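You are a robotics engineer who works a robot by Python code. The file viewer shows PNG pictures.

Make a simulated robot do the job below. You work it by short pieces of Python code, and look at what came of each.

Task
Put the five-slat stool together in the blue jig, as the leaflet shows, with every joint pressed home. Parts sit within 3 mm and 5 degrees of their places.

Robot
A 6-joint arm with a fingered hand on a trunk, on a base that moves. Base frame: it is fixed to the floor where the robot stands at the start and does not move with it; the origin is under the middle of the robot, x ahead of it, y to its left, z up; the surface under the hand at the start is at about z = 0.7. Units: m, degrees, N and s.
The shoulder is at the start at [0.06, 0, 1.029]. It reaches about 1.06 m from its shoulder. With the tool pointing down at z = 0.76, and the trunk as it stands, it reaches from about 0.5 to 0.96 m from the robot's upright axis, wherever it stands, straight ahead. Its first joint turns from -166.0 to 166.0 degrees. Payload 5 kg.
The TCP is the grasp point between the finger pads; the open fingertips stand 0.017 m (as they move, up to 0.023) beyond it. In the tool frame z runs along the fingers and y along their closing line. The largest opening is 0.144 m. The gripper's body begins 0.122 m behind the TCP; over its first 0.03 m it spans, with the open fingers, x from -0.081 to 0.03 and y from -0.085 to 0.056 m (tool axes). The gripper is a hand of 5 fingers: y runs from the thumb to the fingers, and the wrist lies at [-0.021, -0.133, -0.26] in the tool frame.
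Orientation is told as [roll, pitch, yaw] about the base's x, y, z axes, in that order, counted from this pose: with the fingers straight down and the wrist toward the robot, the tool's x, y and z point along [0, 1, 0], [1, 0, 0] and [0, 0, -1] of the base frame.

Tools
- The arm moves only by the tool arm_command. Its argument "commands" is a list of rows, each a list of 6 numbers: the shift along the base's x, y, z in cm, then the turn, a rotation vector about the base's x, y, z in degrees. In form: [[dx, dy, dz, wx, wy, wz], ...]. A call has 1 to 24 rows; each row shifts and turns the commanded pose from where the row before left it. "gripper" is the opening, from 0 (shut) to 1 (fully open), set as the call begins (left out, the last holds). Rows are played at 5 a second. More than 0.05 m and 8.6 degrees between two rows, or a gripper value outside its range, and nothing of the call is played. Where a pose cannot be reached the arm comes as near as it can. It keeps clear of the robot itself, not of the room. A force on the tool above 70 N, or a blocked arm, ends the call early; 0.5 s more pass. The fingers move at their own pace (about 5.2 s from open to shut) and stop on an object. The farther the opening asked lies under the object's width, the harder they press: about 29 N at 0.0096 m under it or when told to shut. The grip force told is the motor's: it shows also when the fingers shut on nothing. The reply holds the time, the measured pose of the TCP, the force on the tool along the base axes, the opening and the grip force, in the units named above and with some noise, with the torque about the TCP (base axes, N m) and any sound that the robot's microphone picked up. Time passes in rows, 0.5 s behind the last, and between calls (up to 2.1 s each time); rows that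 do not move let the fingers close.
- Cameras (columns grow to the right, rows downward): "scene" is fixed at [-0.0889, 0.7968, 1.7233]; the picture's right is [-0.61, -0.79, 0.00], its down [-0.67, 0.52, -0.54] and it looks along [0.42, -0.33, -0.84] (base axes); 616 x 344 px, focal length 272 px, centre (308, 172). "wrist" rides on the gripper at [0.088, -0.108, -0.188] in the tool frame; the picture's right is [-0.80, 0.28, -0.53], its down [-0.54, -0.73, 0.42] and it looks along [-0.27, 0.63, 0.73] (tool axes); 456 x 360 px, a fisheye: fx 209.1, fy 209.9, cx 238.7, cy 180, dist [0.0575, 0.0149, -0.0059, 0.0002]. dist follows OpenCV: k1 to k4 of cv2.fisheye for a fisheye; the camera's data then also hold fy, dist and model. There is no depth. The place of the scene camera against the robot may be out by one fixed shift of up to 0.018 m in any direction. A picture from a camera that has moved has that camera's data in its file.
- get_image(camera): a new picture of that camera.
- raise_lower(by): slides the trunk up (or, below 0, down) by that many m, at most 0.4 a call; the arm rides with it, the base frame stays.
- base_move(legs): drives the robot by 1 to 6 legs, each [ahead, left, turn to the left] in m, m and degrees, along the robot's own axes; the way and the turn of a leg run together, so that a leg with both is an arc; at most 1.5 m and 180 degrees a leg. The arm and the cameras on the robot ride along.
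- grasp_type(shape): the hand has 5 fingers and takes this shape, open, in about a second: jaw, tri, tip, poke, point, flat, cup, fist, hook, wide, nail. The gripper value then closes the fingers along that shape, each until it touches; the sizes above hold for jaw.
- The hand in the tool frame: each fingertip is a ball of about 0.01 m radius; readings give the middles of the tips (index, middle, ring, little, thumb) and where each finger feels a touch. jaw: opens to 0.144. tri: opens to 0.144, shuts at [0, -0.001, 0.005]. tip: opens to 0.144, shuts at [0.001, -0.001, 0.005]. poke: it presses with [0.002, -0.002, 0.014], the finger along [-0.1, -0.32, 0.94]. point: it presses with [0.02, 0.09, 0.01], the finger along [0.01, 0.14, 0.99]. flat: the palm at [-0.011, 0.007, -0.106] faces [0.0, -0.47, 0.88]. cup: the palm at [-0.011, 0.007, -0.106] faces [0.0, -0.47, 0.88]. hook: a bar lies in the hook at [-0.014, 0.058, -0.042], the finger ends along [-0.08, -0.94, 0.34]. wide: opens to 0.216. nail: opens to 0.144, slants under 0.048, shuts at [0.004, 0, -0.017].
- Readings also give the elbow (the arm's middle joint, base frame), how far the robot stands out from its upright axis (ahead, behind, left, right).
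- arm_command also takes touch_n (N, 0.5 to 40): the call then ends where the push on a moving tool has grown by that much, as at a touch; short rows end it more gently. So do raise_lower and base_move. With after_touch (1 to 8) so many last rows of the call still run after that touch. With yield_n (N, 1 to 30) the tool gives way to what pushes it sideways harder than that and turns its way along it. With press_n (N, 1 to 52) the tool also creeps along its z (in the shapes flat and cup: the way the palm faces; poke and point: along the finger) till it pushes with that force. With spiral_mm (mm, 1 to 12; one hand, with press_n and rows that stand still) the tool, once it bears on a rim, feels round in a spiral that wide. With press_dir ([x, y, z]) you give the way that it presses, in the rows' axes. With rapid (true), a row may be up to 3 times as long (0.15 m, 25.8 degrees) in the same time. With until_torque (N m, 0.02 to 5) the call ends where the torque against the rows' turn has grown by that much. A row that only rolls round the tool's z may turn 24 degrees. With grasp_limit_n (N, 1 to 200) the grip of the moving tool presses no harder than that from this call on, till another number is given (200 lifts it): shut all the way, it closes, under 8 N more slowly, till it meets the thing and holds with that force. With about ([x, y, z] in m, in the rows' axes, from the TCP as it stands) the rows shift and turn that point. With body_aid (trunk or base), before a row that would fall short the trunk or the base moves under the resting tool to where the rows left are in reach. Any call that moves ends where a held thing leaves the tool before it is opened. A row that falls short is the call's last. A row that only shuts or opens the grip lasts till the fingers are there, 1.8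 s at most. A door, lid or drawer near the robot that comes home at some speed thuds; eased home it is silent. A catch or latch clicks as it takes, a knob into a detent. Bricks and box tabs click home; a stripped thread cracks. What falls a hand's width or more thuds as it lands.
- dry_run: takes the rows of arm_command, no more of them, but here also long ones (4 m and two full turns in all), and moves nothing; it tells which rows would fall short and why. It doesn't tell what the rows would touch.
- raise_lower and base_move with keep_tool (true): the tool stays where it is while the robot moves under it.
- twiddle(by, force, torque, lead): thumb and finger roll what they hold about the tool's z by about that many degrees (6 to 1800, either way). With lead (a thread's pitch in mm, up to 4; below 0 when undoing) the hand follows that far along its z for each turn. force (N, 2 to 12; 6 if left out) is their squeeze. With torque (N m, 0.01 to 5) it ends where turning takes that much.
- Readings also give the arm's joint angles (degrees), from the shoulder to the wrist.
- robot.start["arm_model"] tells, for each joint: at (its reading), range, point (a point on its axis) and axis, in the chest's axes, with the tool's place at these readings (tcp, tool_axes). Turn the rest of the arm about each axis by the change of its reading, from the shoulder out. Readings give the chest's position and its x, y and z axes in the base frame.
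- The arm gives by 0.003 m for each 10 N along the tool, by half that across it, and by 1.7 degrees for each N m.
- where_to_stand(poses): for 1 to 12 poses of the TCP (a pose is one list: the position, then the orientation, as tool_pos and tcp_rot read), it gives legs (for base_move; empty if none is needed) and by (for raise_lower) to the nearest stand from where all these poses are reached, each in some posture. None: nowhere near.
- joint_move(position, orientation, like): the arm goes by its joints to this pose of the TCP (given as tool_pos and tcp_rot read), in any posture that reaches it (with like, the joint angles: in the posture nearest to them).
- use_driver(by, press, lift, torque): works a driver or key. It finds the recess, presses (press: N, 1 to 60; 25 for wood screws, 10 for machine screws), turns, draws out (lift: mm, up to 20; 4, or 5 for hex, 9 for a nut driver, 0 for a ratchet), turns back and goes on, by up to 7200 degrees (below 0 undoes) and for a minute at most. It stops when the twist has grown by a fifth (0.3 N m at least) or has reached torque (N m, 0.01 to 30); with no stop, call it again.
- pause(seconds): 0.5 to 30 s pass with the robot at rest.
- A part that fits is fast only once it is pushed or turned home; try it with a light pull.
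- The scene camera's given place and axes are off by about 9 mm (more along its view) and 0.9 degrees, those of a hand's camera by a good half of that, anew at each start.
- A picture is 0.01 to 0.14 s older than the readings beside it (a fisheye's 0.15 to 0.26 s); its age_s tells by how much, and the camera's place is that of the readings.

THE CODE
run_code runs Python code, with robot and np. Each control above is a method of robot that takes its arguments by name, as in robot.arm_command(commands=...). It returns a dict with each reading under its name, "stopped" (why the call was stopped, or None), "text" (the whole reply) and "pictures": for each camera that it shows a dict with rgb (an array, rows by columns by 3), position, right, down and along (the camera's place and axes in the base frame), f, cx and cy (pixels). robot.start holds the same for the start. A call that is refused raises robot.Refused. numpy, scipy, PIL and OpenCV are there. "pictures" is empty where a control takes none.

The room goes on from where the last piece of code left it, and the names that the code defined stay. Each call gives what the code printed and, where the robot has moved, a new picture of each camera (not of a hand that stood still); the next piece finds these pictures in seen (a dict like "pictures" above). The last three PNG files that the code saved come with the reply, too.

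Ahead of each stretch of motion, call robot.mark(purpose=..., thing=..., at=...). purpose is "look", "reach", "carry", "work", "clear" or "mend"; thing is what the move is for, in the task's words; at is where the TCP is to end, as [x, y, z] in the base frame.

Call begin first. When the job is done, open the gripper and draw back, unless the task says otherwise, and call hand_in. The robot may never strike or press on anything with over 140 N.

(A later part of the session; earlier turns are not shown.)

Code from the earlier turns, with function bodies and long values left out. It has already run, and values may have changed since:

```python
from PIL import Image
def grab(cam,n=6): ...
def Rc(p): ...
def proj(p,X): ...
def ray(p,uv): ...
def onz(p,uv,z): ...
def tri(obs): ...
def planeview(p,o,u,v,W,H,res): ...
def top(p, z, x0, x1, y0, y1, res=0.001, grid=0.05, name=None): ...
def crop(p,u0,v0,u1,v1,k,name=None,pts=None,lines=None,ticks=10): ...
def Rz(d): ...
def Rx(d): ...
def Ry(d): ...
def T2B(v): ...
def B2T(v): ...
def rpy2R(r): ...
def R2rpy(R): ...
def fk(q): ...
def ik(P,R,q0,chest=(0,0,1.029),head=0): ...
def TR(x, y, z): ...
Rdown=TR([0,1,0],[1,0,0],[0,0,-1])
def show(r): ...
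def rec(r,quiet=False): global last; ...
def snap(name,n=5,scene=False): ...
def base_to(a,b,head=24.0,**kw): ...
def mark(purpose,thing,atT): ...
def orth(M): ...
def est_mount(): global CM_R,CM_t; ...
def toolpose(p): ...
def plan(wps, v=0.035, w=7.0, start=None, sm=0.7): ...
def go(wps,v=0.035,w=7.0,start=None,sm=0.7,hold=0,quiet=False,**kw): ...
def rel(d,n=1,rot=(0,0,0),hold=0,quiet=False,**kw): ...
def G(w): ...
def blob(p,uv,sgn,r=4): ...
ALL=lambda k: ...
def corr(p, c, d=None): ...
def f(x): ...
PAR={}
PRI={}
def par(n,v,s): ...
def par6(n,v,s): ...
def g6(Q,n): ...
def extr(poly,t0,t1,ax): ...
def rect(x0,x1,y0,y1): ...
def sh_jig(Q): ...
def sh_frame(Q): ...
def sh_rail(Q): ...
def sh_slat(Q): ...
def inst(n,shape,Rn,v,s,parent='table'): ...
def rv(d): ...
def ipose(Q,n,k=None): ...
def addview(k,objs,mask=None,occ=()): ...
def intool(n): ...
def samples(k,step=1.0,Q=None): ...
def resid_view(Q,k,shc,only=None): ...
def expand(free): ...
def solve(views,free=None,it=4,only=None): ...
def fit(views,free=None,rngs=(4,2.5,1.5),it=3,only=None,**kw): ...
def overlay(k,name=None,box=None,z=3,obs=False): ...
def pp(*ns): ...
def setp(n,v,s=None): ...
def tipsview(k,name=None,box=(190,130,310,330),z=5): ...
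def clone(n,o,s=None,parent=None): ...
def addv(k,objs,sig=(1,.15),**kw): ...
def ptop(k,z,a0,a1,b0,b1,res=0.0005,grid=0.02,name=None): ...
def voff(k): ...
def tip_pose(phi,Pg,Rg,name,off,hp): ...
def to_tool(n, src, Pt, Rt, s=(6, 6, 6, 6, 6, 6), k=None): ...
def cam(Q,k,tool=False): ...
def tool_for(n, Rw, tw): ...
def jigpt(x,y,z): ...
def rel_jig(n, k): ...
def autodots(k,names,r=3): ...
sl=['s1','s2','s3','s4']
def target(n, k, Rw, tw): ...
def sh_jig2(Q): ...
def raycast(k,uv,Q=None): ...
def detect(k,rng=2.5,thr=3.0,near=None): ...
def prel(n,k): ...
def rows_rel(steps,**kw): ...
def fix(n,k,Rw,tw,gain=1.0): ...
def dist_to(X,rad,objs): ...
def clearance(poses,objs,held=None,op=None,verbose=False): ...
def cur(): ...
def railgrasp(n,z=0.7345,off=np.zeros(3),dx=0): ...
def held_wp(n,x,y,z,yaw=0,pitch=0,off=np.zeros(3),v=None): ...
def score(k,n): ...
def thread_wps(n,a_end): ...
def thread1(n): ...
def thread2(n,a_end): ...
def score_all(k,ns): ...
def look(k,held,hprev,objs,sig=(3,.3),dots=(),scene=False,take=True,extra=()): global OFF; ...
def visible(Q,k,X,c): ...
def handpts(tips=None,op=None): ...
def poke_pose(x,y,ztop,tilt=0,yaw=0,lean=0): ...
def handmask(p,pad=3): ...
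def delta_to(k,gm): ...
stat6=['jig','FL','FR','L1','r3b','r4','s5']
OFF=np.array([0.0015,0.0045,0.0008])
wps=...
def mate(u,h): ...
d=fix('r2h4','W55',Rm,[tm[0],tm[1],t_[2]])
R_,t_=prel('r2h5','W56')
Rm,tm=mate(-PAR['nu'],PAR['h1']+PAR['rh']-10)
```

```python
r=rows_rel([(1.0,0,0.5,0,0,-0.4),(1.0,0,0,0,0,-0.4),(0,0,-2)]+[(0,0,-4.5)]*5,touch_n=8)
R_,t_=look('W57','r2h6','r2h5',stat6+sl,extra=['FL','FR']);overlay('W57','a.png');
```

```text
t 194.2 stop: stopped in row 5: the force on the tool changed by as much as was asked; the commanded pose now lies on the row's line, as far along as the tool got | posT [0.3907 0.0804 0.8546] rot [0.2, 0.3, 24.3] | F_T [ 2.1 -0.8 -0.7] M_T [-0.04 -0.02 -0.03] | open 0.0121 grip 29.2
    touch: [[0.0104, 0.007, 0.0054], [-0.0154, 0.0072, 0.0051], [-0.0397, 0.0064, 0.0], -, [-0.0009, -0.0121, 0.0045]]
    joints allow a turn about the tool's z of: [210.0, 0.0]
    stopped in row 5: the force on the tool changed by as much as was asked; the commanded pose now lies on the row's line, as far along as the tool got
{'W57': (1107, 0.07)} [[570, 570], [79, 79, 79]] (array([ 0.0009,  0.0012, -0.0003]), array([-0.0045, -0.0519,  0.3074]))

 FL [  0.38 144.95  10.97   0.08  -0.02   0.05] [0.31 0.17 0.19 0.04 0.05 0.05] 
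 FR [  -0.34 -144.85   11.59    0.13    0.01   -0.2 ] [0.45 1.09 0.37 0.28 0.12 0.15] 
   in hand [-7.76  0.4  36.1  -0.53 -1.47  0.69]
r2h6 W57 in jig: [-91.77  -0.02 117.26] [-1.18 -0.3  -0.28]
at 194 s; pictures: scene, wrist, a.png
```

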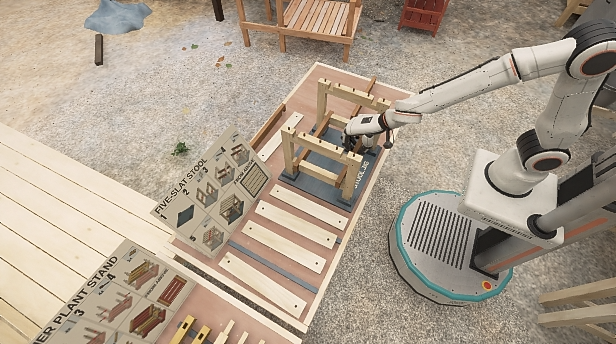

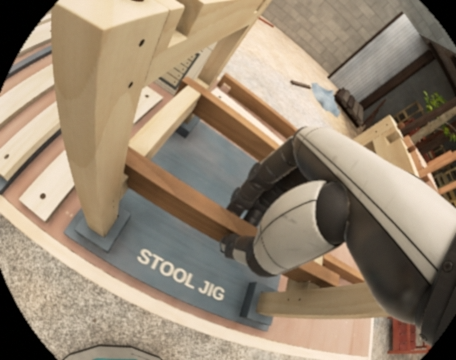

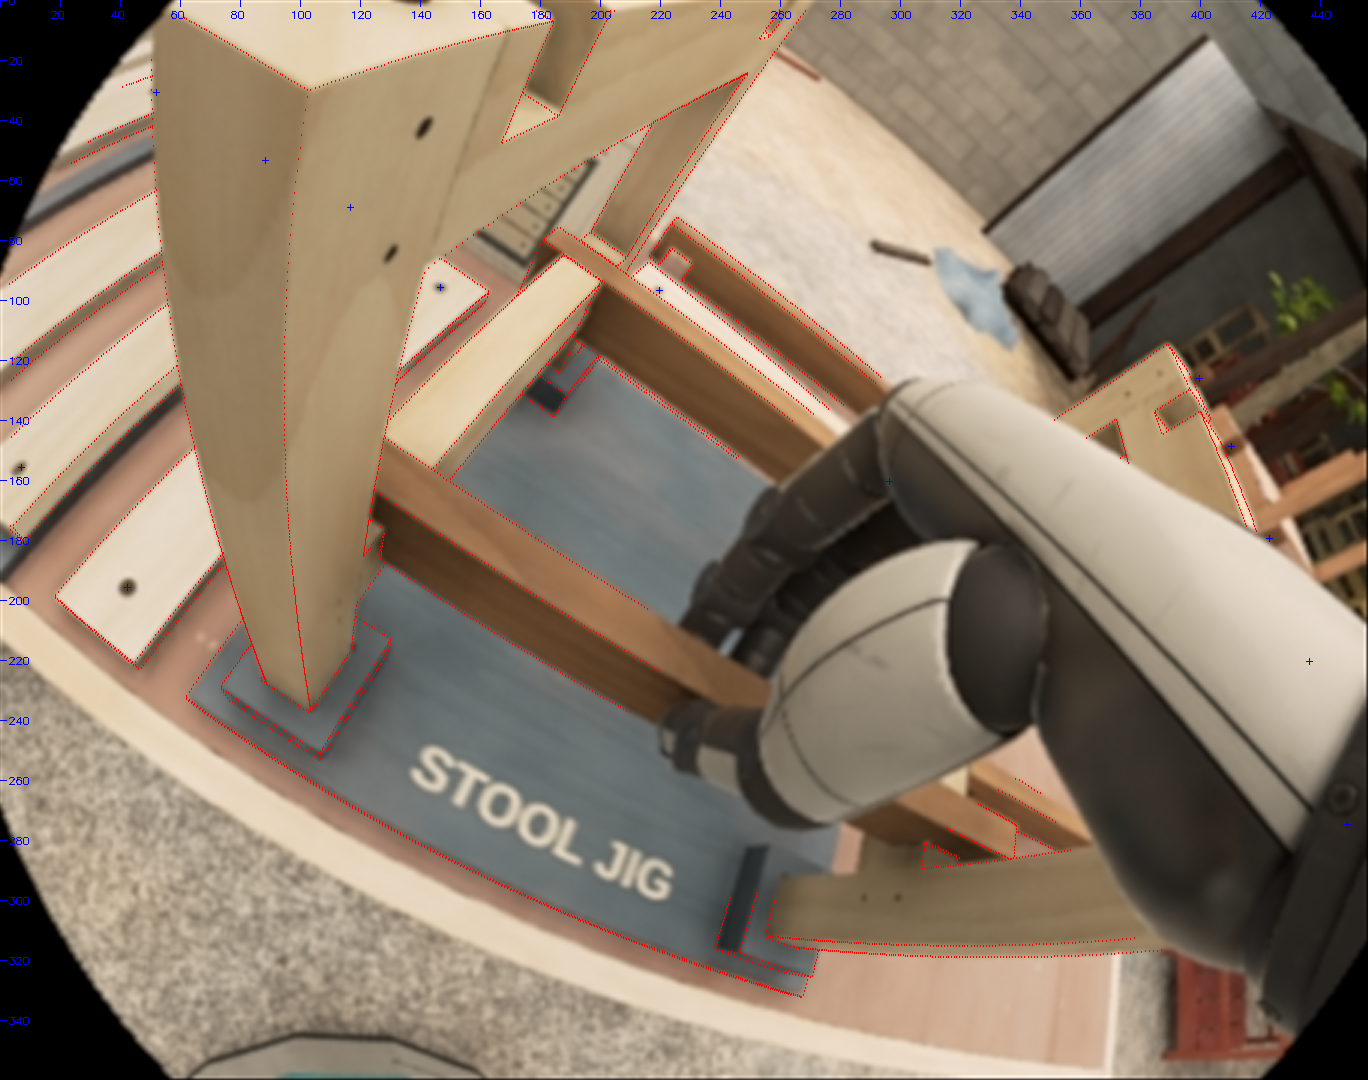

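```python
r=rows_rel([(0.6,0,0.5,0,0,0.3),(0.6,0,0,0.3,0,0.3),(0,0,-2,0.3,0,0)]+[(0,0,-4.3)]*5,touch_n=8)
R_,t_=look('W58','r2h7','r2h6',stat6+sl,extra=['FL','FR']);overlay('W58','a.png');
```

```text
t 196.1 stop: None | posT [0.3918 0.0791 0.8318] rot [0.7, 0.2, 24.8] | F_T [ 2.  -4.4  3.1] M_T [ 0.09  0.06 -0.03] | open 0.0121 grip 28.9
    touch: [[0.0106, 0.0078, 0.0046], [-0.0154, 0.0068, 0.0052], [-0.0403, 0.007, -0.0001], -, [-0.0008, -0.0111, 0.0045]]
    joints allow a turn about the tool's z of: [210.0, 0.0]
{'W58': (1117, 0.08)} [[595, 595], [75, 75, 75]] (array([0.0014, 0.0031, 0.0029]), array([-0.1426, -0.0542,  0.1693]))

 FL [ -0.22 145.05  11.31   0.12   0.02   0.03] [0.32 0.18 0.2  0.05 0.07 0.05] 
 FR [  -0.52 -144.93   11.86   -0.06   -0.07   -0.1 ] [0.44 0.91 0.3  0.24 0.12 0.13] 
   in hand [-7.88 -0.06 35.55 -0.47 -2.37  1.11]
r2h7 W58 in jig: [-91.67  -0.05  99.35] [-1.69 -0.46 -0.31]
at 196 s; pictures: scene, wrist, a.png
```

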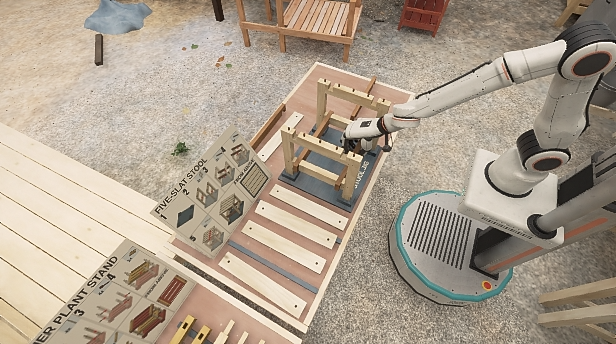

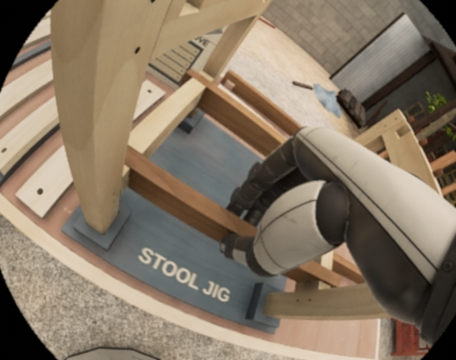

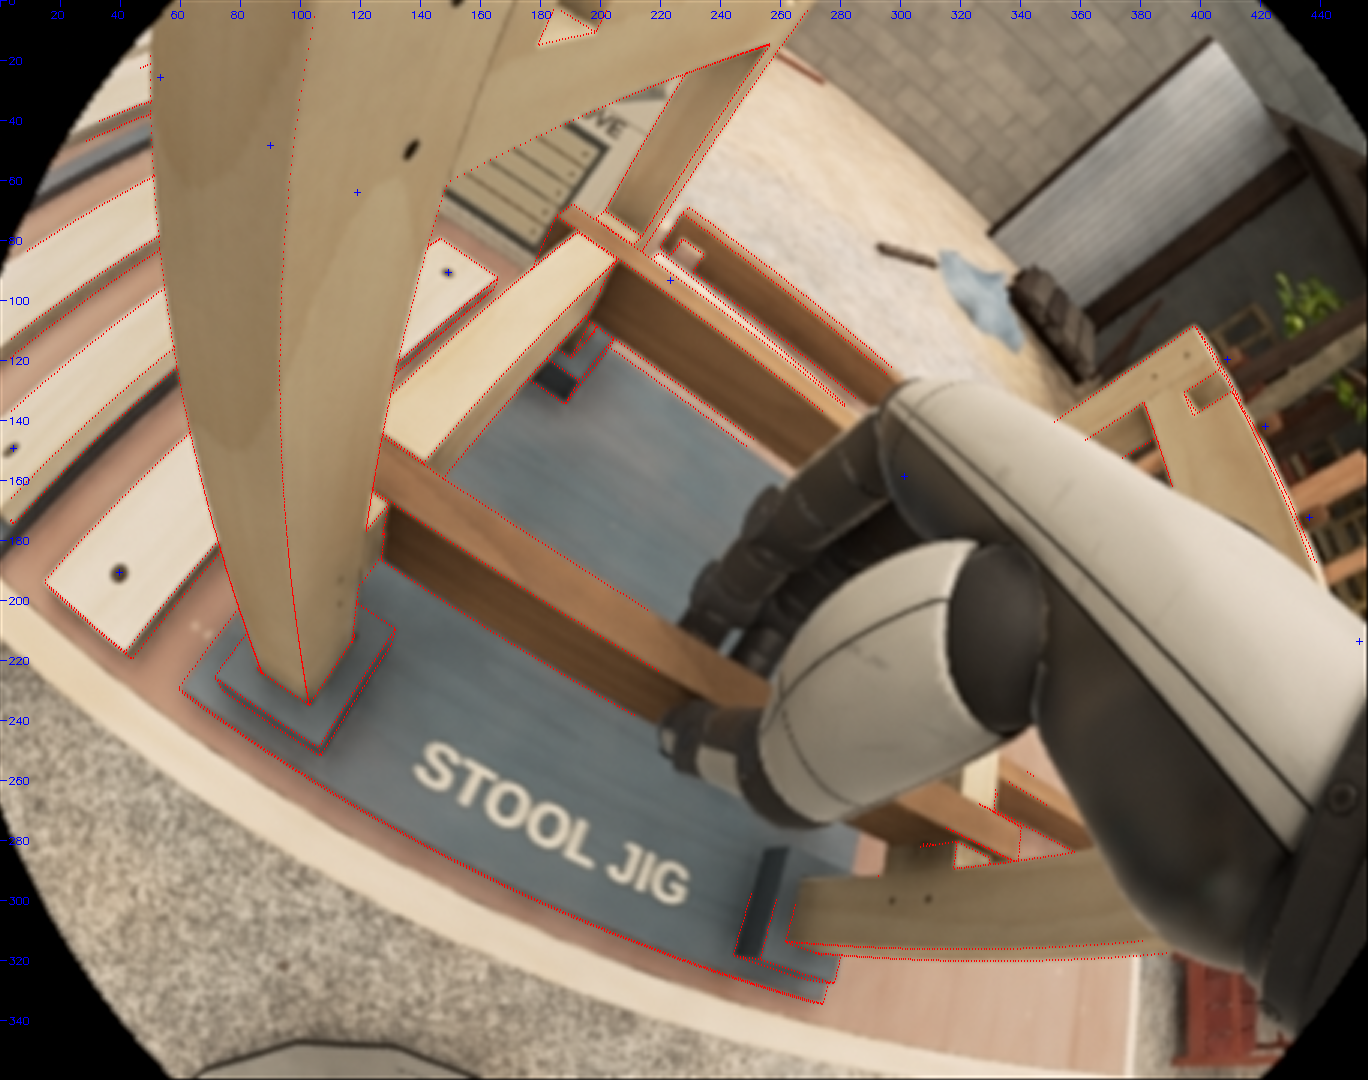

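```python
r=rows_rel([(0.2,-0.5,-2,0.8,0,0),(0.2,-0.5,-2,0.8,0,0)]+[(0,0,0)]*5,press_n=20,press_dir=[0,0,-1])
inst('L2',sh_rail,np.eye(3),[-PAR['nu'],0,96.7,0,0,0],[2,0.7,3,2,2,1],'jig')
stat7=stat6+['L2']
look('W59',None,None,stat7+sl,extra=['FL','FR','L2'],scene=True);overlay('W59','a.png');
```

```text
t 197.7 stop: None | posT [0.3917 0.0791 0.8305] rot [2.3, -0.1, 25.1] | F_T [-2.8 -3.4 18.7] M_T [-0.14  0.08  0.15] | open 0.0122 grip 29.6
    mean force: [0.31, -4.12, 19.29]
    touch: [[0.0094, 0.0081, 0.0045], [-0.0158, 0.0077, 0.0043], [-0.0386, 0.0071, -0.0001], [-0.0599, 0.0069, -0.0128], [-0.0019, -0.0112, 0.0043]]
    joints allow a turn about the tool's z of: [210.0, 0.0]
{'W59': (1147, 0.07)} [[671, 670]] (array([ 0.0007,  0.0024, -0.    ]), array([ 0.048 , -0.1045,  0.1113]))

 FL [ -0.11 145.08  11.18   0.19  -0.02   0.01] [0.32 0.19 0.22 0.06 0.07 0.05] 
 FR [  -0.5  -145.14   11.87   -0.03   -0.08   -0.01] [0.44 0.83 0.29 0.23 0.12 0.13] 
 L2 [-91.87   0.04  96.24  -0.4    0.12  -0.23] [0.44 0.45 0.75 0.39 0.29 0.24]
at 198 s; pictures: scene, wrist, a.png
```

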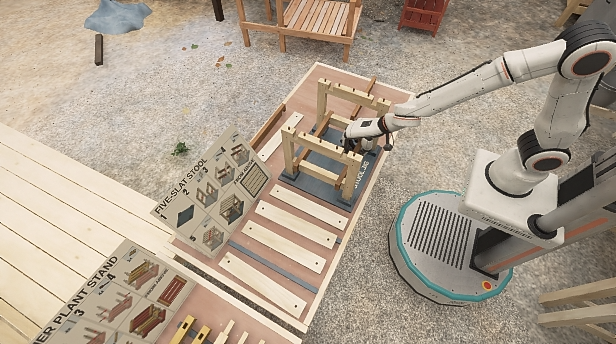

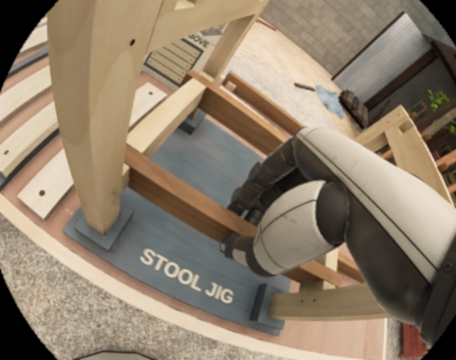

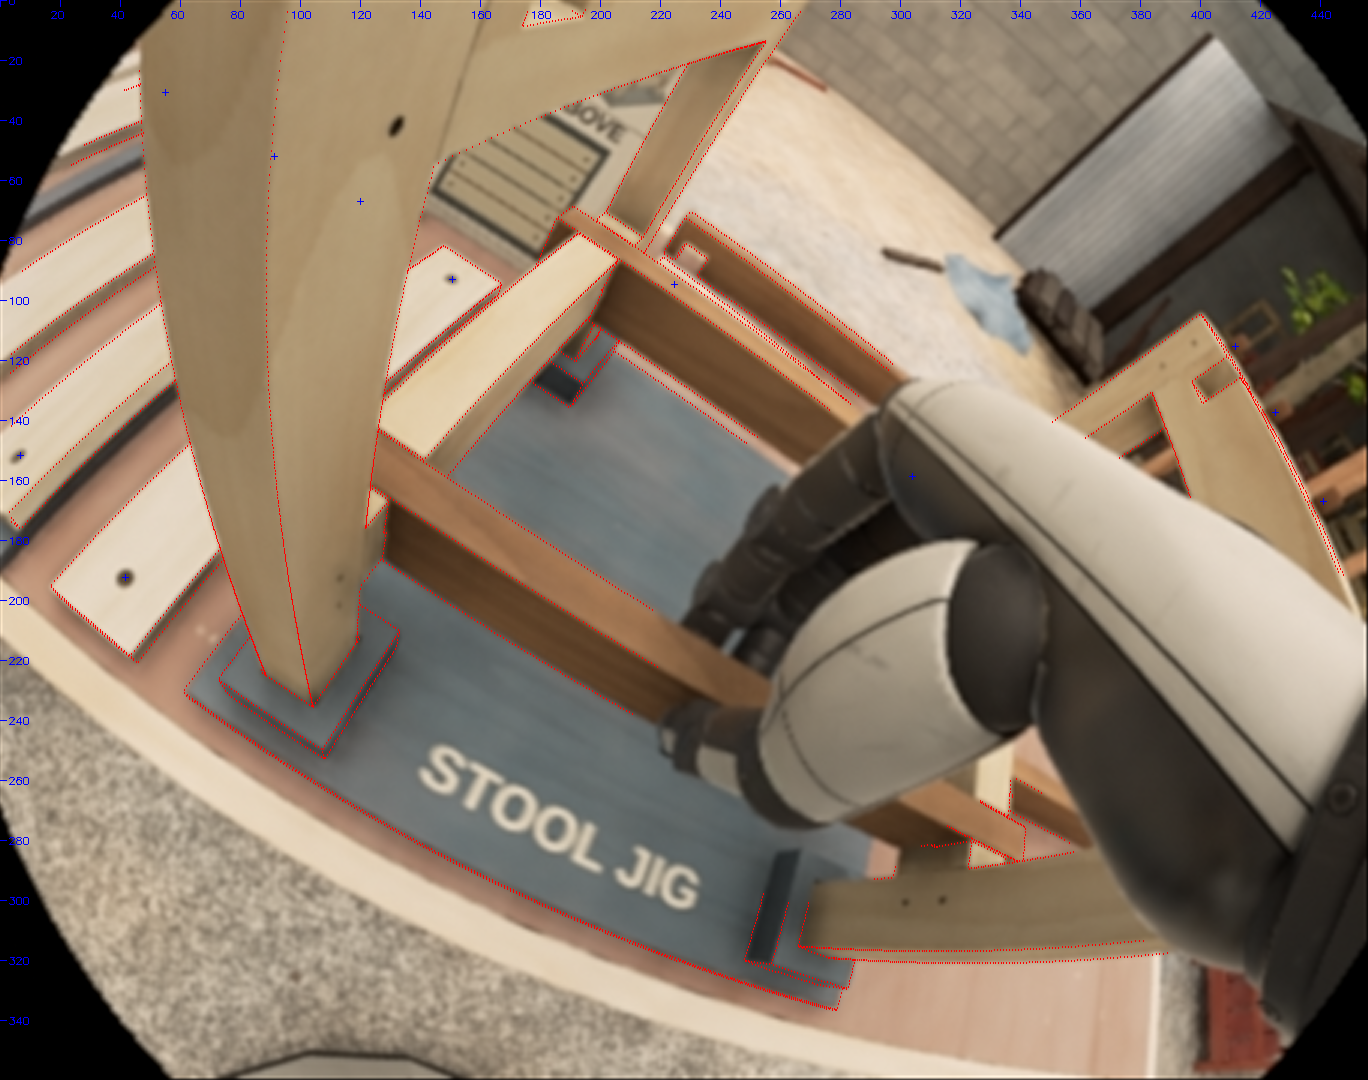

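```python
mark('clear','second low rail',[0.40,0.07,1.07])
r=rows_rel([(0,0,3),(0,0,4),(0,0,4)],gripper=G(0.038))
OFF=np.array([0.0003,0.0035,0.0005])
g,Rg=railgrasp('r3b',z=0.7365,off=OFF,dx=-0.5);Rg=Rz(1)@Rg
wps=[([0.40,0.075,1.07],Rdown),([0.46,-0.2,1.06],Rdown),(g+[0,0,0.034],Rg)]
rows,poses=plan(wps,v=0.042);d=robot.dry_run(commands=rows[:24]);print(len(rows),d['text']);c=clearance(poses[2:],stat7,verbose=True)
stat8=['jig','FL','FR','L1','L2','r4','s5']
if c[0]>8 and d['text'].startswith('every') and r['opening']>0.03:
    mark('reach','first top rail',g)
    r=go(wps,v=0.042,hold=1)
    look('W60',None,None,stat7)
    d=delta_to('W60',railgrasp('r3b',z=0.7365,dx=-0.5)[0]);print(d)
    if abs(d[0])<7:
        r=rows_rel([(d[0]*0.7,d[1]/2,d[2]*0.15),(d[0]*0.3,d[1]/2,d[2]*0.3),(0,0,d[2]*0.35),(0,0,d[2]*0.2)],touch_n=5)
        if not r['stopped']:
            r=rel([0,0,0],1,gripper=0,hold=1)
            look('W61','r3h0','r2h0',stat8);overlay('W61','a.png')
```

```text
t 198.8 stop: None | posT [0.3901 0.0797 0.8348] rot [2.4, 0.1, 24.9] | F_T [ 0.3  0.3 -0.2] M_T [0.06 0.02 0.03] | open 0.0311 grip 0.0
    joints allow a turn about the tool's z of: [210.0, 0.0]
23 every row is in reach
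fingertips at the last pose, as now bent (base frame): [[0.639, -0.112, 0.766], [0.65, -0.134, 0.765], [0.661, -0.154, 0.771], [0.673, -0.173, 0.788], [0.59, -0.146, 0.767]]
hand clearance (15.3, 'r3b', 0) at row 21.0 pt [0.009 0.025 0.005 0.01 ]
[21.7, 55.0, 60.6, 63.3, 71.2, 76.7, 61.4, 45.7, 36.7, 36.6, 52.8, 82.3, 107.2, 127.3, 145.6, 137.6, 128.5, 111.8, 77.0, 44.1, 21.8, 15.3] []
t 204.7 stop: None | posT [ 0.5119 -0.375   0.7707] rot [0.1, 0.0, 26.7] | F_T [0.6 0.3 0.5] M_T [-0.04 -0.02  0.02] | open 0.0376 grip 0.1
    joints allow a turn about the tool's z of: [10.0, -60.0]
{'W60': (733, 0.07)} [[433, 433]] (array([ 0.0003,  0.0024, -0.    ]), array([-0.1001, -0.0405,  0.1227]))
[ -1.1854   3.26   -33.8955]
t 206.6 stop: None | posT [ 0.5108 -0.3692  0.7371] rot [0.1, 0.1, 26.8] | F_T [-0.2  0.5  1.2] M_T [-0.02  0.01  0.01] | open 0.0376 grip 0.0
    joints allow a turn about the tool's z of: [10.0, -60.0]
t 208.8 stop: None | posT [ 0.5105 -0.3691  0.7374] rot [0.2, 0.0, 26.8] | F_T [ 0.2 -0.1  0. ] M_T [ 0.09 -0.01  0.02] | open 0.0098 grip 28.7
    mean force: [0.02, 0.01, 0.19]
    touch: [[0.0084, 0.0069, 0.0063], [-0.0151, 0.0049, 0.0044], [-0.0378, 0.0029, -0.0003], -, [0.0015, -0.0126, 0.0041]]
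    joints allow a turn about the tool's z of: [10.0, -60.0]
{'W61': (705, 0.05)} [[313, 313], [62, 90, 124]] (array([-0.0001,  0.002 , -0.0006]), array([-0.1364,  0.0227,  0.2075]))
   in hand [-10.47  -2.98  34.94   1.18   0.07   4.7 ]
r3h0 W61 in jig: [  23.19 -452.6     0.33] [ 0.27  1.19 -1.97]
at 209 s; pictures: scene, wrist, a.png
```

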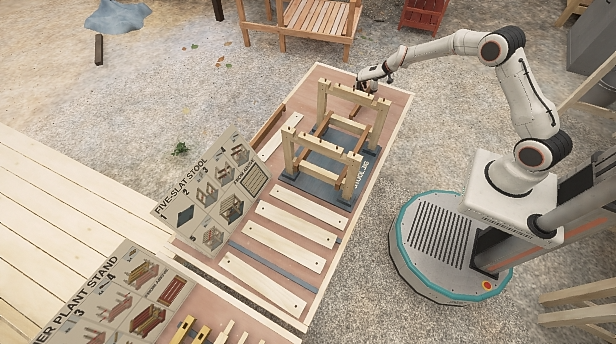

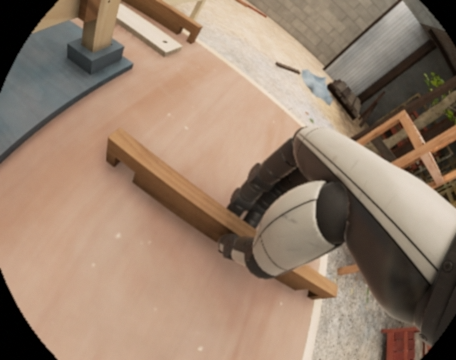

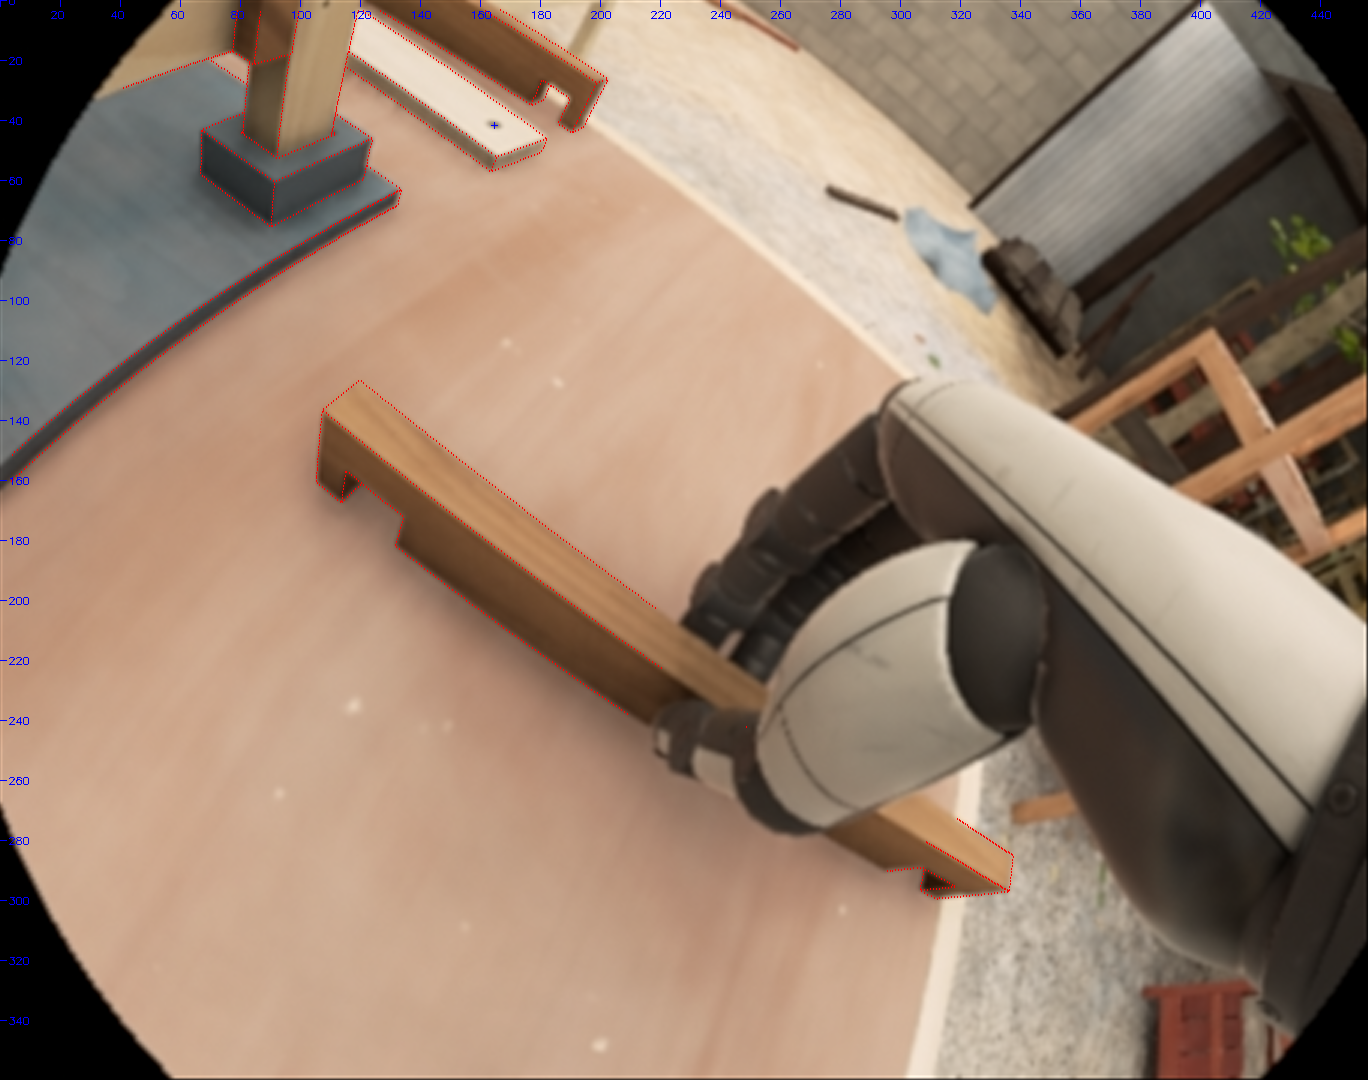

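```python
OFF=np.array([0.001,0.0025,0.0003])
P,R=cur();n='r3h0'
mark('carry','first top rail',held_wp(n,-PAR['nu2'],0,266,off=OFF)[0])
wps=[(P+[-0.002,0,0.03],R,0.018),held_wp(n,-50,-385,352,off=OFF),held_wp(n,-PAR['nu2'],-15,352,off=OFF),held_wp(n,-PAR['nu2'],0,320,off=OFF,v=0.018)]
rows,poses=plan(wps,v=0.036,w=6);d=robot.dry_run(commands=rows[:24]);print(len(rows),d['text']);c=clearance(poses[1:],stat8,n,verbose=True)
if min(c)>6 and d['text'].startswith('every'):
    r=go(wps,v=0.036,w=6)
    R_,t_=look('W62','r3h1',n,stat8+sl,extra=['FL','FR'],scene=True);overlay('W62','a.png')
    Rm,tm=mate(-PAR['nu2'],PAR['H']-10);print(fix('r3h1','W62',Rm,[tm[0],tm[1],315]))
```

```text
26 every row is in reach
fingertips at the last pose, as now bent (base frame): [[0.335, 0.242, 1.064], [0.346, 0.221, 1.064], [0.355, 0.2, 1.07], [0.365, 0.181, 1.087], [0.309, 0.22, 1.065]]
hand clearance (58.3, 'FR', 58) at row 18.3 pt [ 0.001 -0.02   0.004  0.013]
held clearance (8.4, 'FR', 228) at row 25.0
[181.4, 180.5, 177.4, 171.9, 166.8, 167.5, 174.1, 186.2, 202.9, 215.7, 211.1, 205.4, 186.7, 156.7, 125.8, 97.9, 74.4, 61.1, 58.4, 60.0, 68.2, 82.5, 96.5, 96.0, 93.0, 92.1] [92.7, 92.8, 95.4, 104.7, 109.6, 102.6, 100.6, 89.6, 81.4, 74.5, 67.1, 61.1, 49.9, 40.2, 40.3, 40.3, 40.3, 40.3, 40.3, 40.3, 40.3, 39.8, 35.0, 23.2, 12.3, 8.4]
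t 211.9 stop: None | posT [ 0.4323 -0.2748  1.0835] rot [-0.5, -1.4, 28.5] | F_T [-0.5  0.3 -1.7] M_T [ 0.01 -0.02  0.  ] | open 0.0102 grip 28.7
    touch: [[0.0086, 0.0074, 0.0055], [-0.0152, 0.0053, 0.0054], [-0.0382, 0.0031, -0.0007], -, [0.0002, -0.0124, 0.0043]]
    joints allow a turn about the tool's z of: [140.0, -80.0]
t 215.6 stop: None | posT [0.3915 0.0855 1.0561] rot [-0.2, -1.4, 28.6] | F_T [ 0.   0.  -1.1] M_T [ 0.01 -0.    0.  ] | open 0.0096 grip 28.9
    touch: [[0.0095, 0.0081, 0.0055], [-0.0149, 0.0055, 0.0049], [-0.0381, 0.0023, 0.0009], -, [0.0002, -0.0126, 0.0042]]
    joints allow a turn about the tool's z of: [120.0, -120.0]
{'W62': (991, 0.06)} [[498, 498], [106, 106, 106]] (array([ 0.0003,  0.0014, -0.0004]), array([ 0.16  , -0.0066, -0.0004]))

 FL [ -0.17 143.9   11.37   0.23   0.05  -0.16] [0.72 0.87 0.44 0.18 0.11 0.07] 
 FR [  -0.56 -145.22   11.44    0.34    0.     -0.29] [0.66 1.34 0.91 0.3  0.14 0.35] 
   in hand [-10.45  -2.3   36.12   0.31  -0.55   5.23]
r3h1 W62 in jig: [-91.75   0.77 318.58] [-0.53 -1.13 -0.77]
   mate [ -92.3 -146.5  301.1] [-91.7 143.  301.1]
[ 0.34   -2.8518 -3.5029  0.5302  1.1271  0.6394]
at 216 s; pictures: scene, wrist, a.png
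```

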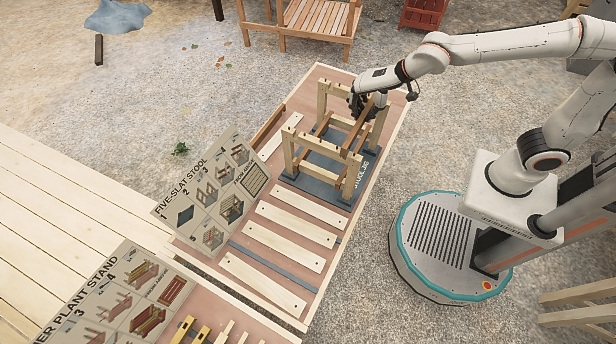

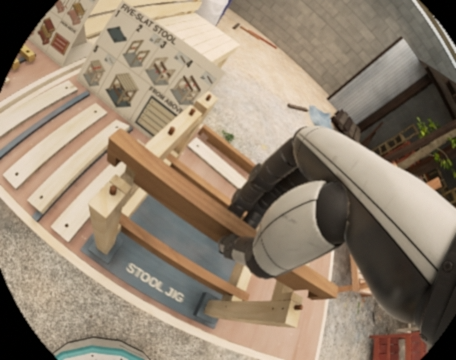

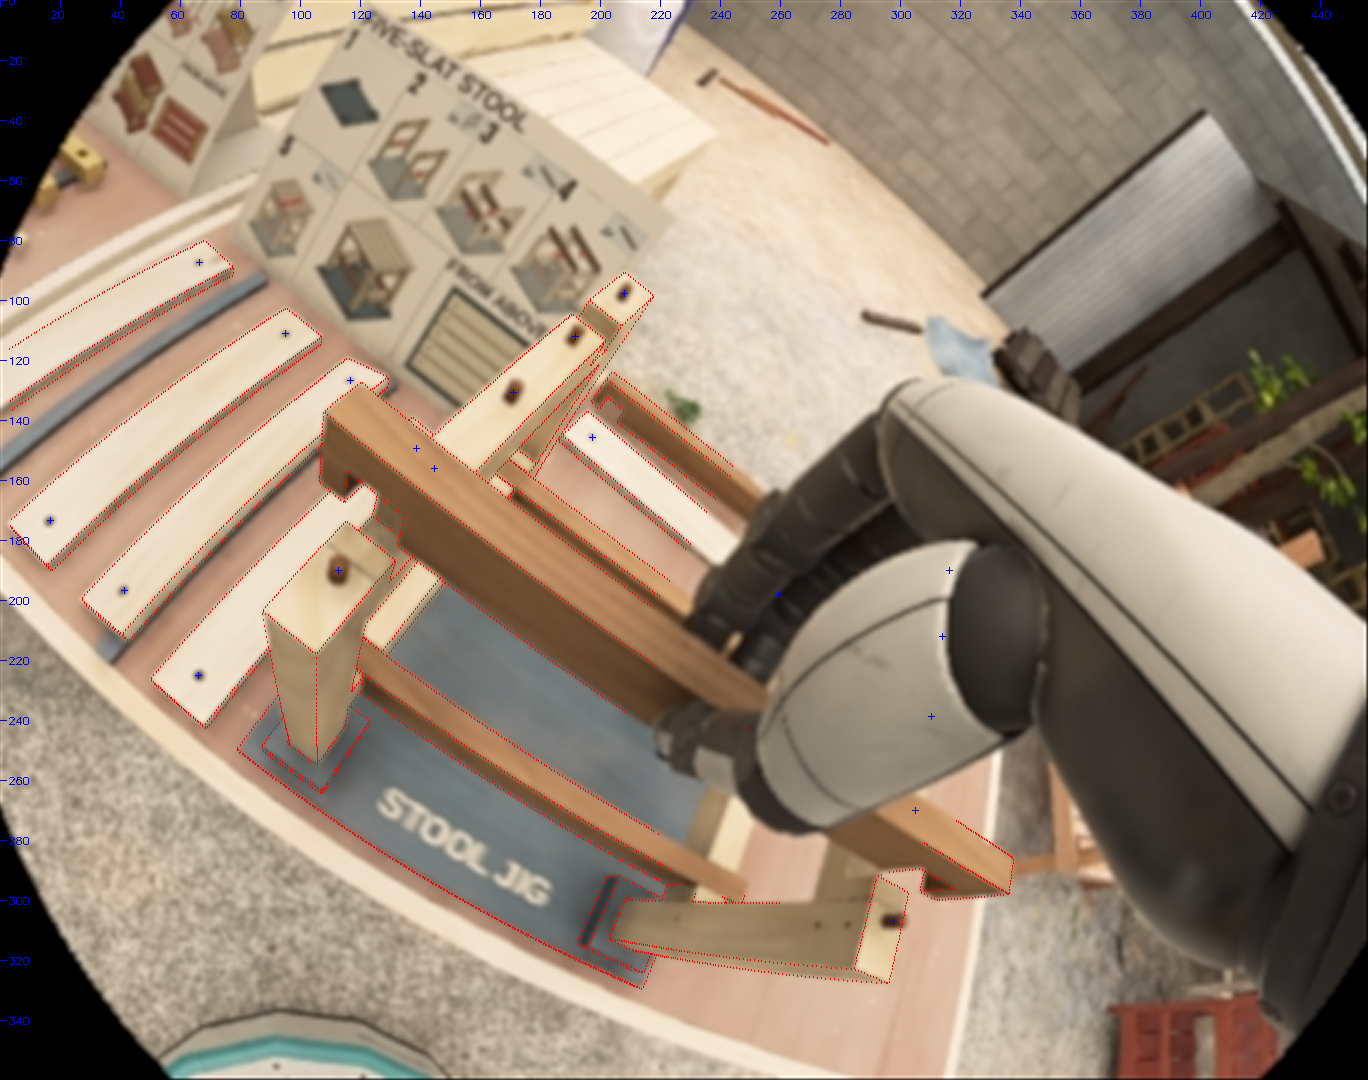

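```python
def ends(R_,t_,h=15): return [(t_+R_@[0,s_*PAR['Lc']/2,h]).round(1) for s_ in(-1,1)]
d=fix('r3h1','W62',Rm,[tm[0],tm[1],315.5])
r=rows_rel([d/2,d/2,(0,0,0)])
R_,t_=look('W63','r3h2','r3h1',stat8+sl,extra=['FL','FR']);Rm,tm=mate(-PAR['nu2'],PAR['H']-10)
d=fix('r3h2','W63',Rm,[tm[0],tm[1],t_[2]]);print(d);d[3:]*=0.7;d[:2]*=0.8
mark('work','first top rail',held_wp('r3h2',-PAR['nu2'],0,266,off=OFF)[0])
r=rows_rel([d]+[(0,0,-4.9)]*10,touch_n=6)
R_,t_=look('W64','r3h3','r3h2',stat8+sl,extra=['FL','FR']);Rm,tm=mate(-PAR['nu2'],PAR['H']-10);print(ends(R_,t_));overlay('W64','a.png');
```

```text
t 216.5 stop: None | posT [0.3909 0.0813 1.0528] rot [0.5, -0.1, 29.2] | F_T [ 0.4 -0.5 -2.4] M_T [ 0.02 -0.03  0.  ] | open 0.0096 grip 29.0
    touch: [[0.0094, 0.0069, 0.0043], [-0.0149, 0.0056, 0.0043], [-0.0381, 0.0027, 0.0011], -, [0.0006, -0.0133, 0.0039]]
    joints allow a turn about the tool's z of: [120.0, -120.0]
{'W63': (1001, 0.05)} [[527, 527], [105, 105, 105]] (array([ 0.0016, -0.0005, -0.0006]), array([-0.3193, -0.2619,  0.2131]))

 FL [  0.16 144.09  11.53   0.31  -0.    -0.13] [0.69 0.72 0.44 0.15 0.12 0.07] 
 FR [  -0.55 -145.6    11.53    0.33    0.01   -0.35] [0.66 1.34 0.92 0.3  0.15 0.36] 
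   in hand [-10.65  -2.42  35.83   0.19  -0.33   5.11]
r3h2 W63 in jig: [-92.66  -4.82 315.54] [-0.04 -0.12  0.23]
   mate [ -92.3 -146.7  301.2] [-91.6 142.7 301.1]
[ 0.8412  2.7964  0.0051  0.0422  0.1235 -0.3487]
t 219.1 stop: None | posT [0.3914 0.083  1.0025] rot [0.5, -0.1, 28.9] | F_T [ 2.6  0.2 -1.2] M_T [ 0.02 -0.01 -0.02] | open 0.0096 grip 29.2
    touch: [[0.0092, 0.0073, 0.0054], [-0.0154, 0.0053, 0.0049], [-0.0382, 0.0025, -0.0001], -, [-0.0001, -0.0129, 0.0047]]
    joints allow a turn about the tool's z of: [130.0, -120.0]
{'W64': (1070, 0.06)} [[605, 608], [83, 84, 83]] (array([0.0015, 0.0018, 0.0029]), array([ 0.1282, -0.1007,  0.0941]))

 FL [ -0.26 144.42  11.48   0.33   0.09  -0.11] [0.56 0.35 0.38 0.08 0.09 0.06] 
 FR [  -0.87 -145.34   11.25    0.27    0.05   -0.16] [0.56 1.23 0.8  0.28 0.12 0.3 ] 
   in hand [-10.83  -2.59  35.22   0.18  -1.04   5.22]
r3h3 W64 in jig: [-92.13  -1.63 269.94] [-0.41  0.05 -0.49]
   mate [ -92.4 -146.4  300.9] [-91.6 142.9 301.2]
[array([ -93.3, -146.7,  286. ]), array([-90.9, 143.7, 283.9])]
at 219 s; pictures: scene, wrist, a.png
```

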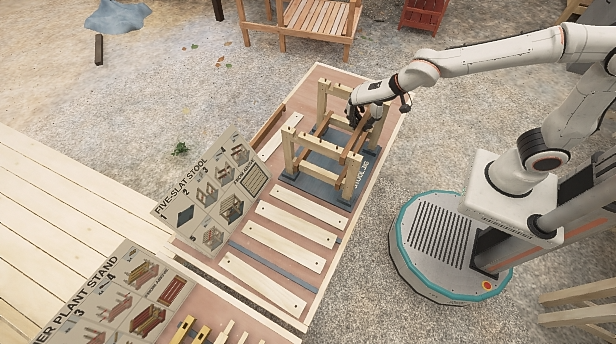

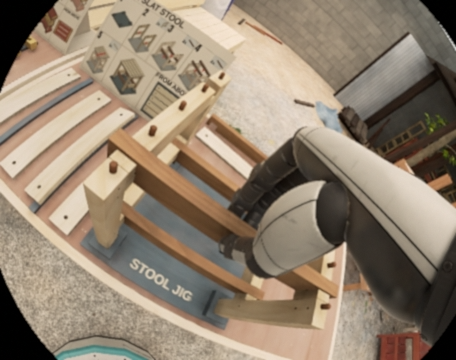

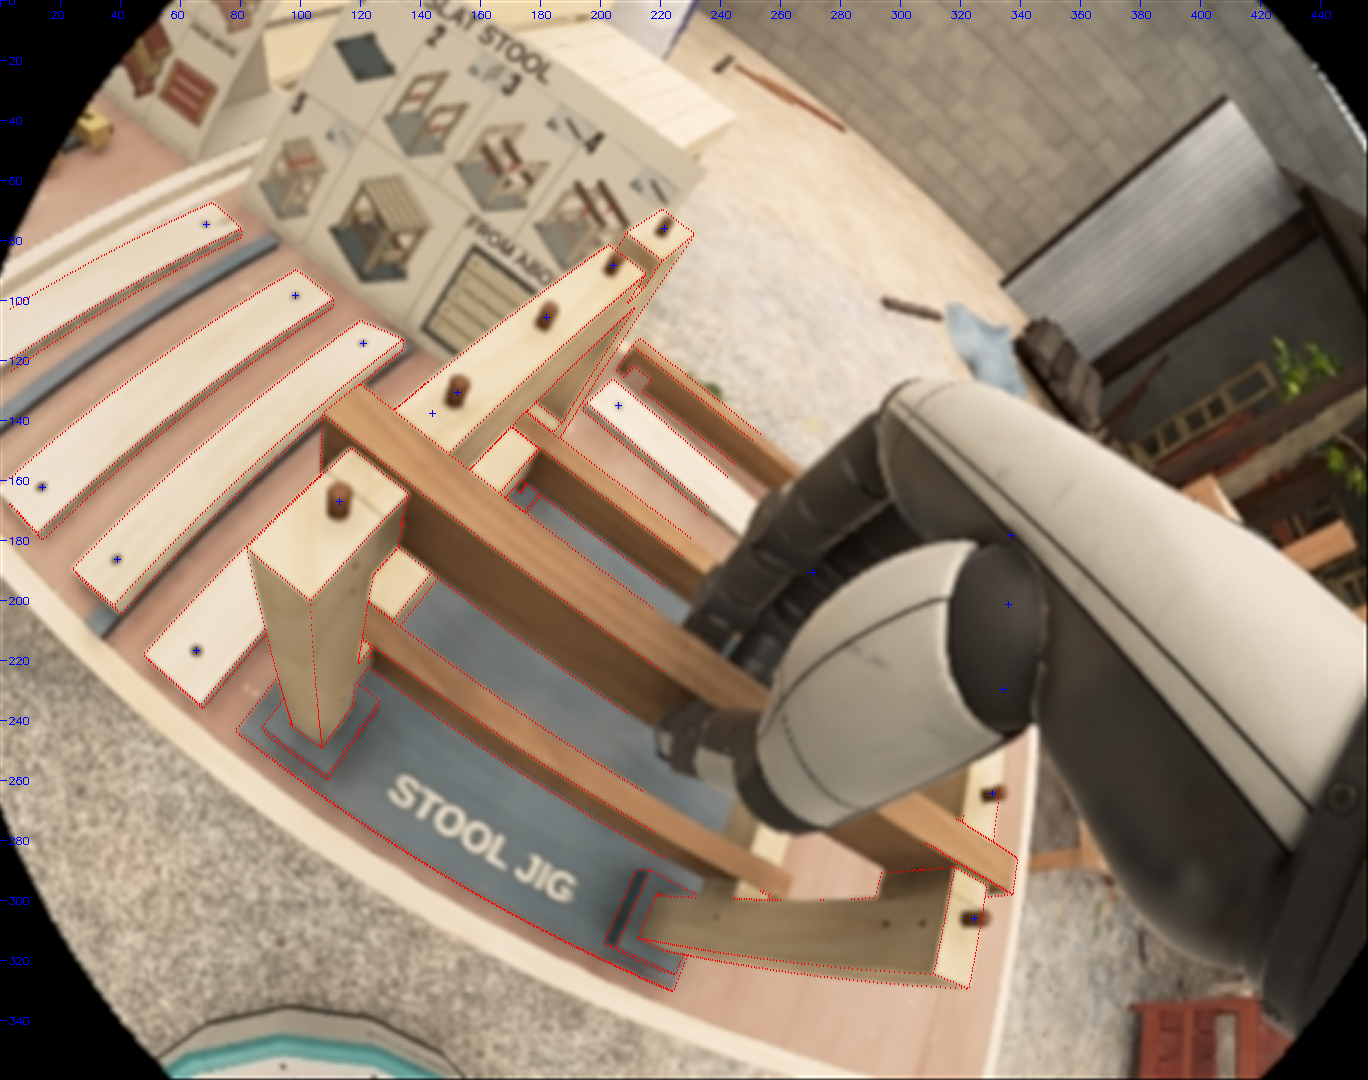

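```python
r=rows_rel([(0.4,0,-2,0.2,0,0),(0.4,0,-2,0.2,0,0)]+[(0,0,0)]*5,press_n=20,press_dir=[0,0,-1])
inst('T1',sh_rail,np.eye(3),[-PAR['nu2'],-1,266.2,0,0,0],[2,2,3,2,2,1],'jig')
stat9=stat8+['T1']
mark('clear','first top rail',[0.39,0.08,1.15])
r=rows_rel([(0,0,3),(0,0,4),(0,0,4)],gripper=G(0.04))
look('W65',None,None,stat9+sl,extra=['FL','FR','T1','L1','L2'],scene=True);overlay('W65','a.png')
def circ(R_,t_,c,rad,n=24):
    a=np.linspace(0,2*np.pi,n+1);X=(np.c_[c[0]+rad*np.cos(a),c[1]+rad*np.sin(a),np.full(n+1,c[2])]@R_.T+t_)/1000
    return [(X[i],X[i+1]) for i in range(n)]
sv=dict(PAR);fit(['W46'],['vW46','FL'],rngs=(4,2,1.5));R_,t_=ipose(PAR,'FL');c=cam(PAR,'W46');L=[]
for k_ in(0,1): L+=circ(R_,t_,(k_*61,0,PAR['H']),4)+circ(R_,t_,(k_*61,0,PAR['H']+12),3)
a=crop(c,70,50,240,230,5,lines=L);PAR.update(sv)
R_,t_=ipose(PAR,'s1');c=cam(PAR,'W58');b=crop(c,28,176,53,206,30,lines=circ(R_,t_,(0,-PAR['Lc']/2,PAR['St']),5))
Image.fromarray(np.hstack([a,b])).save('b.png')
```

```text
t 220.7 stop: None | posT [0.393  0.083  1.0023] rot [1.0, -0.6, 28.9] | F_T [-3.8 -2.6 18.4] M_T [-0.09  0.13  0.12] | open 0.0103 grip 29.2
    mean force: [-2.07, -3.01, 18.68]
    touch: [[0.0087, 0.0072, 0.0043], [-0.0156, 0.0047, 0.0055], [-0.039, 0.0032, -0.0007], -, [-0.0002, -0.0128, 0.0048]]
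    joints allow a turn about the tool's z of: [130.0, 0.0]
t 221.8 stop: None | posT [0.3947 0.0834 1.0028] rot [1.1, -0.1, 28.7] | F_T [ 0.2 -0.4  0.1] M_T [-0.01 -0.02  0.03] | open 0.0345 grip 0.1
    joints allow a turn about the tool's z of: [130.0, 0.0]
{'W65': (1114, 0.06)} [[681, 681]] (array([-0.0006,  0.0021, -0.0009]), array([ 0.0875, -0.1473,  0.1098]))

 FL [ -0.86 144.39  11.61   0.35   0.06  -0.13] [0.53 0.37 0.33 0.08 0.09 0.06] 
 FR [  -1.51 -145.55   11.07    0.33    0.01   -0.27] [0.59 1.18 0.75 0.26 0.11 0.27] 
 T1 [-93.31  -1.63 266.1   -1.24   0.12  -0.86] [0.52 0.63 0.63 0.38 0.28 0.23] 
 L1 [92.05 -0.   95.99 -0.05 -0.49 -0.04] [1.37 2.   1.89 0.78 0.57 0.63] 
 L2 [-92.38   0.    95.13   0.19   0.31  -0.13] [0.71 0.7  2.4  1.54 0.37 0.45]
at 222 s; pictures: scene, wrist, a.png, b.png
```

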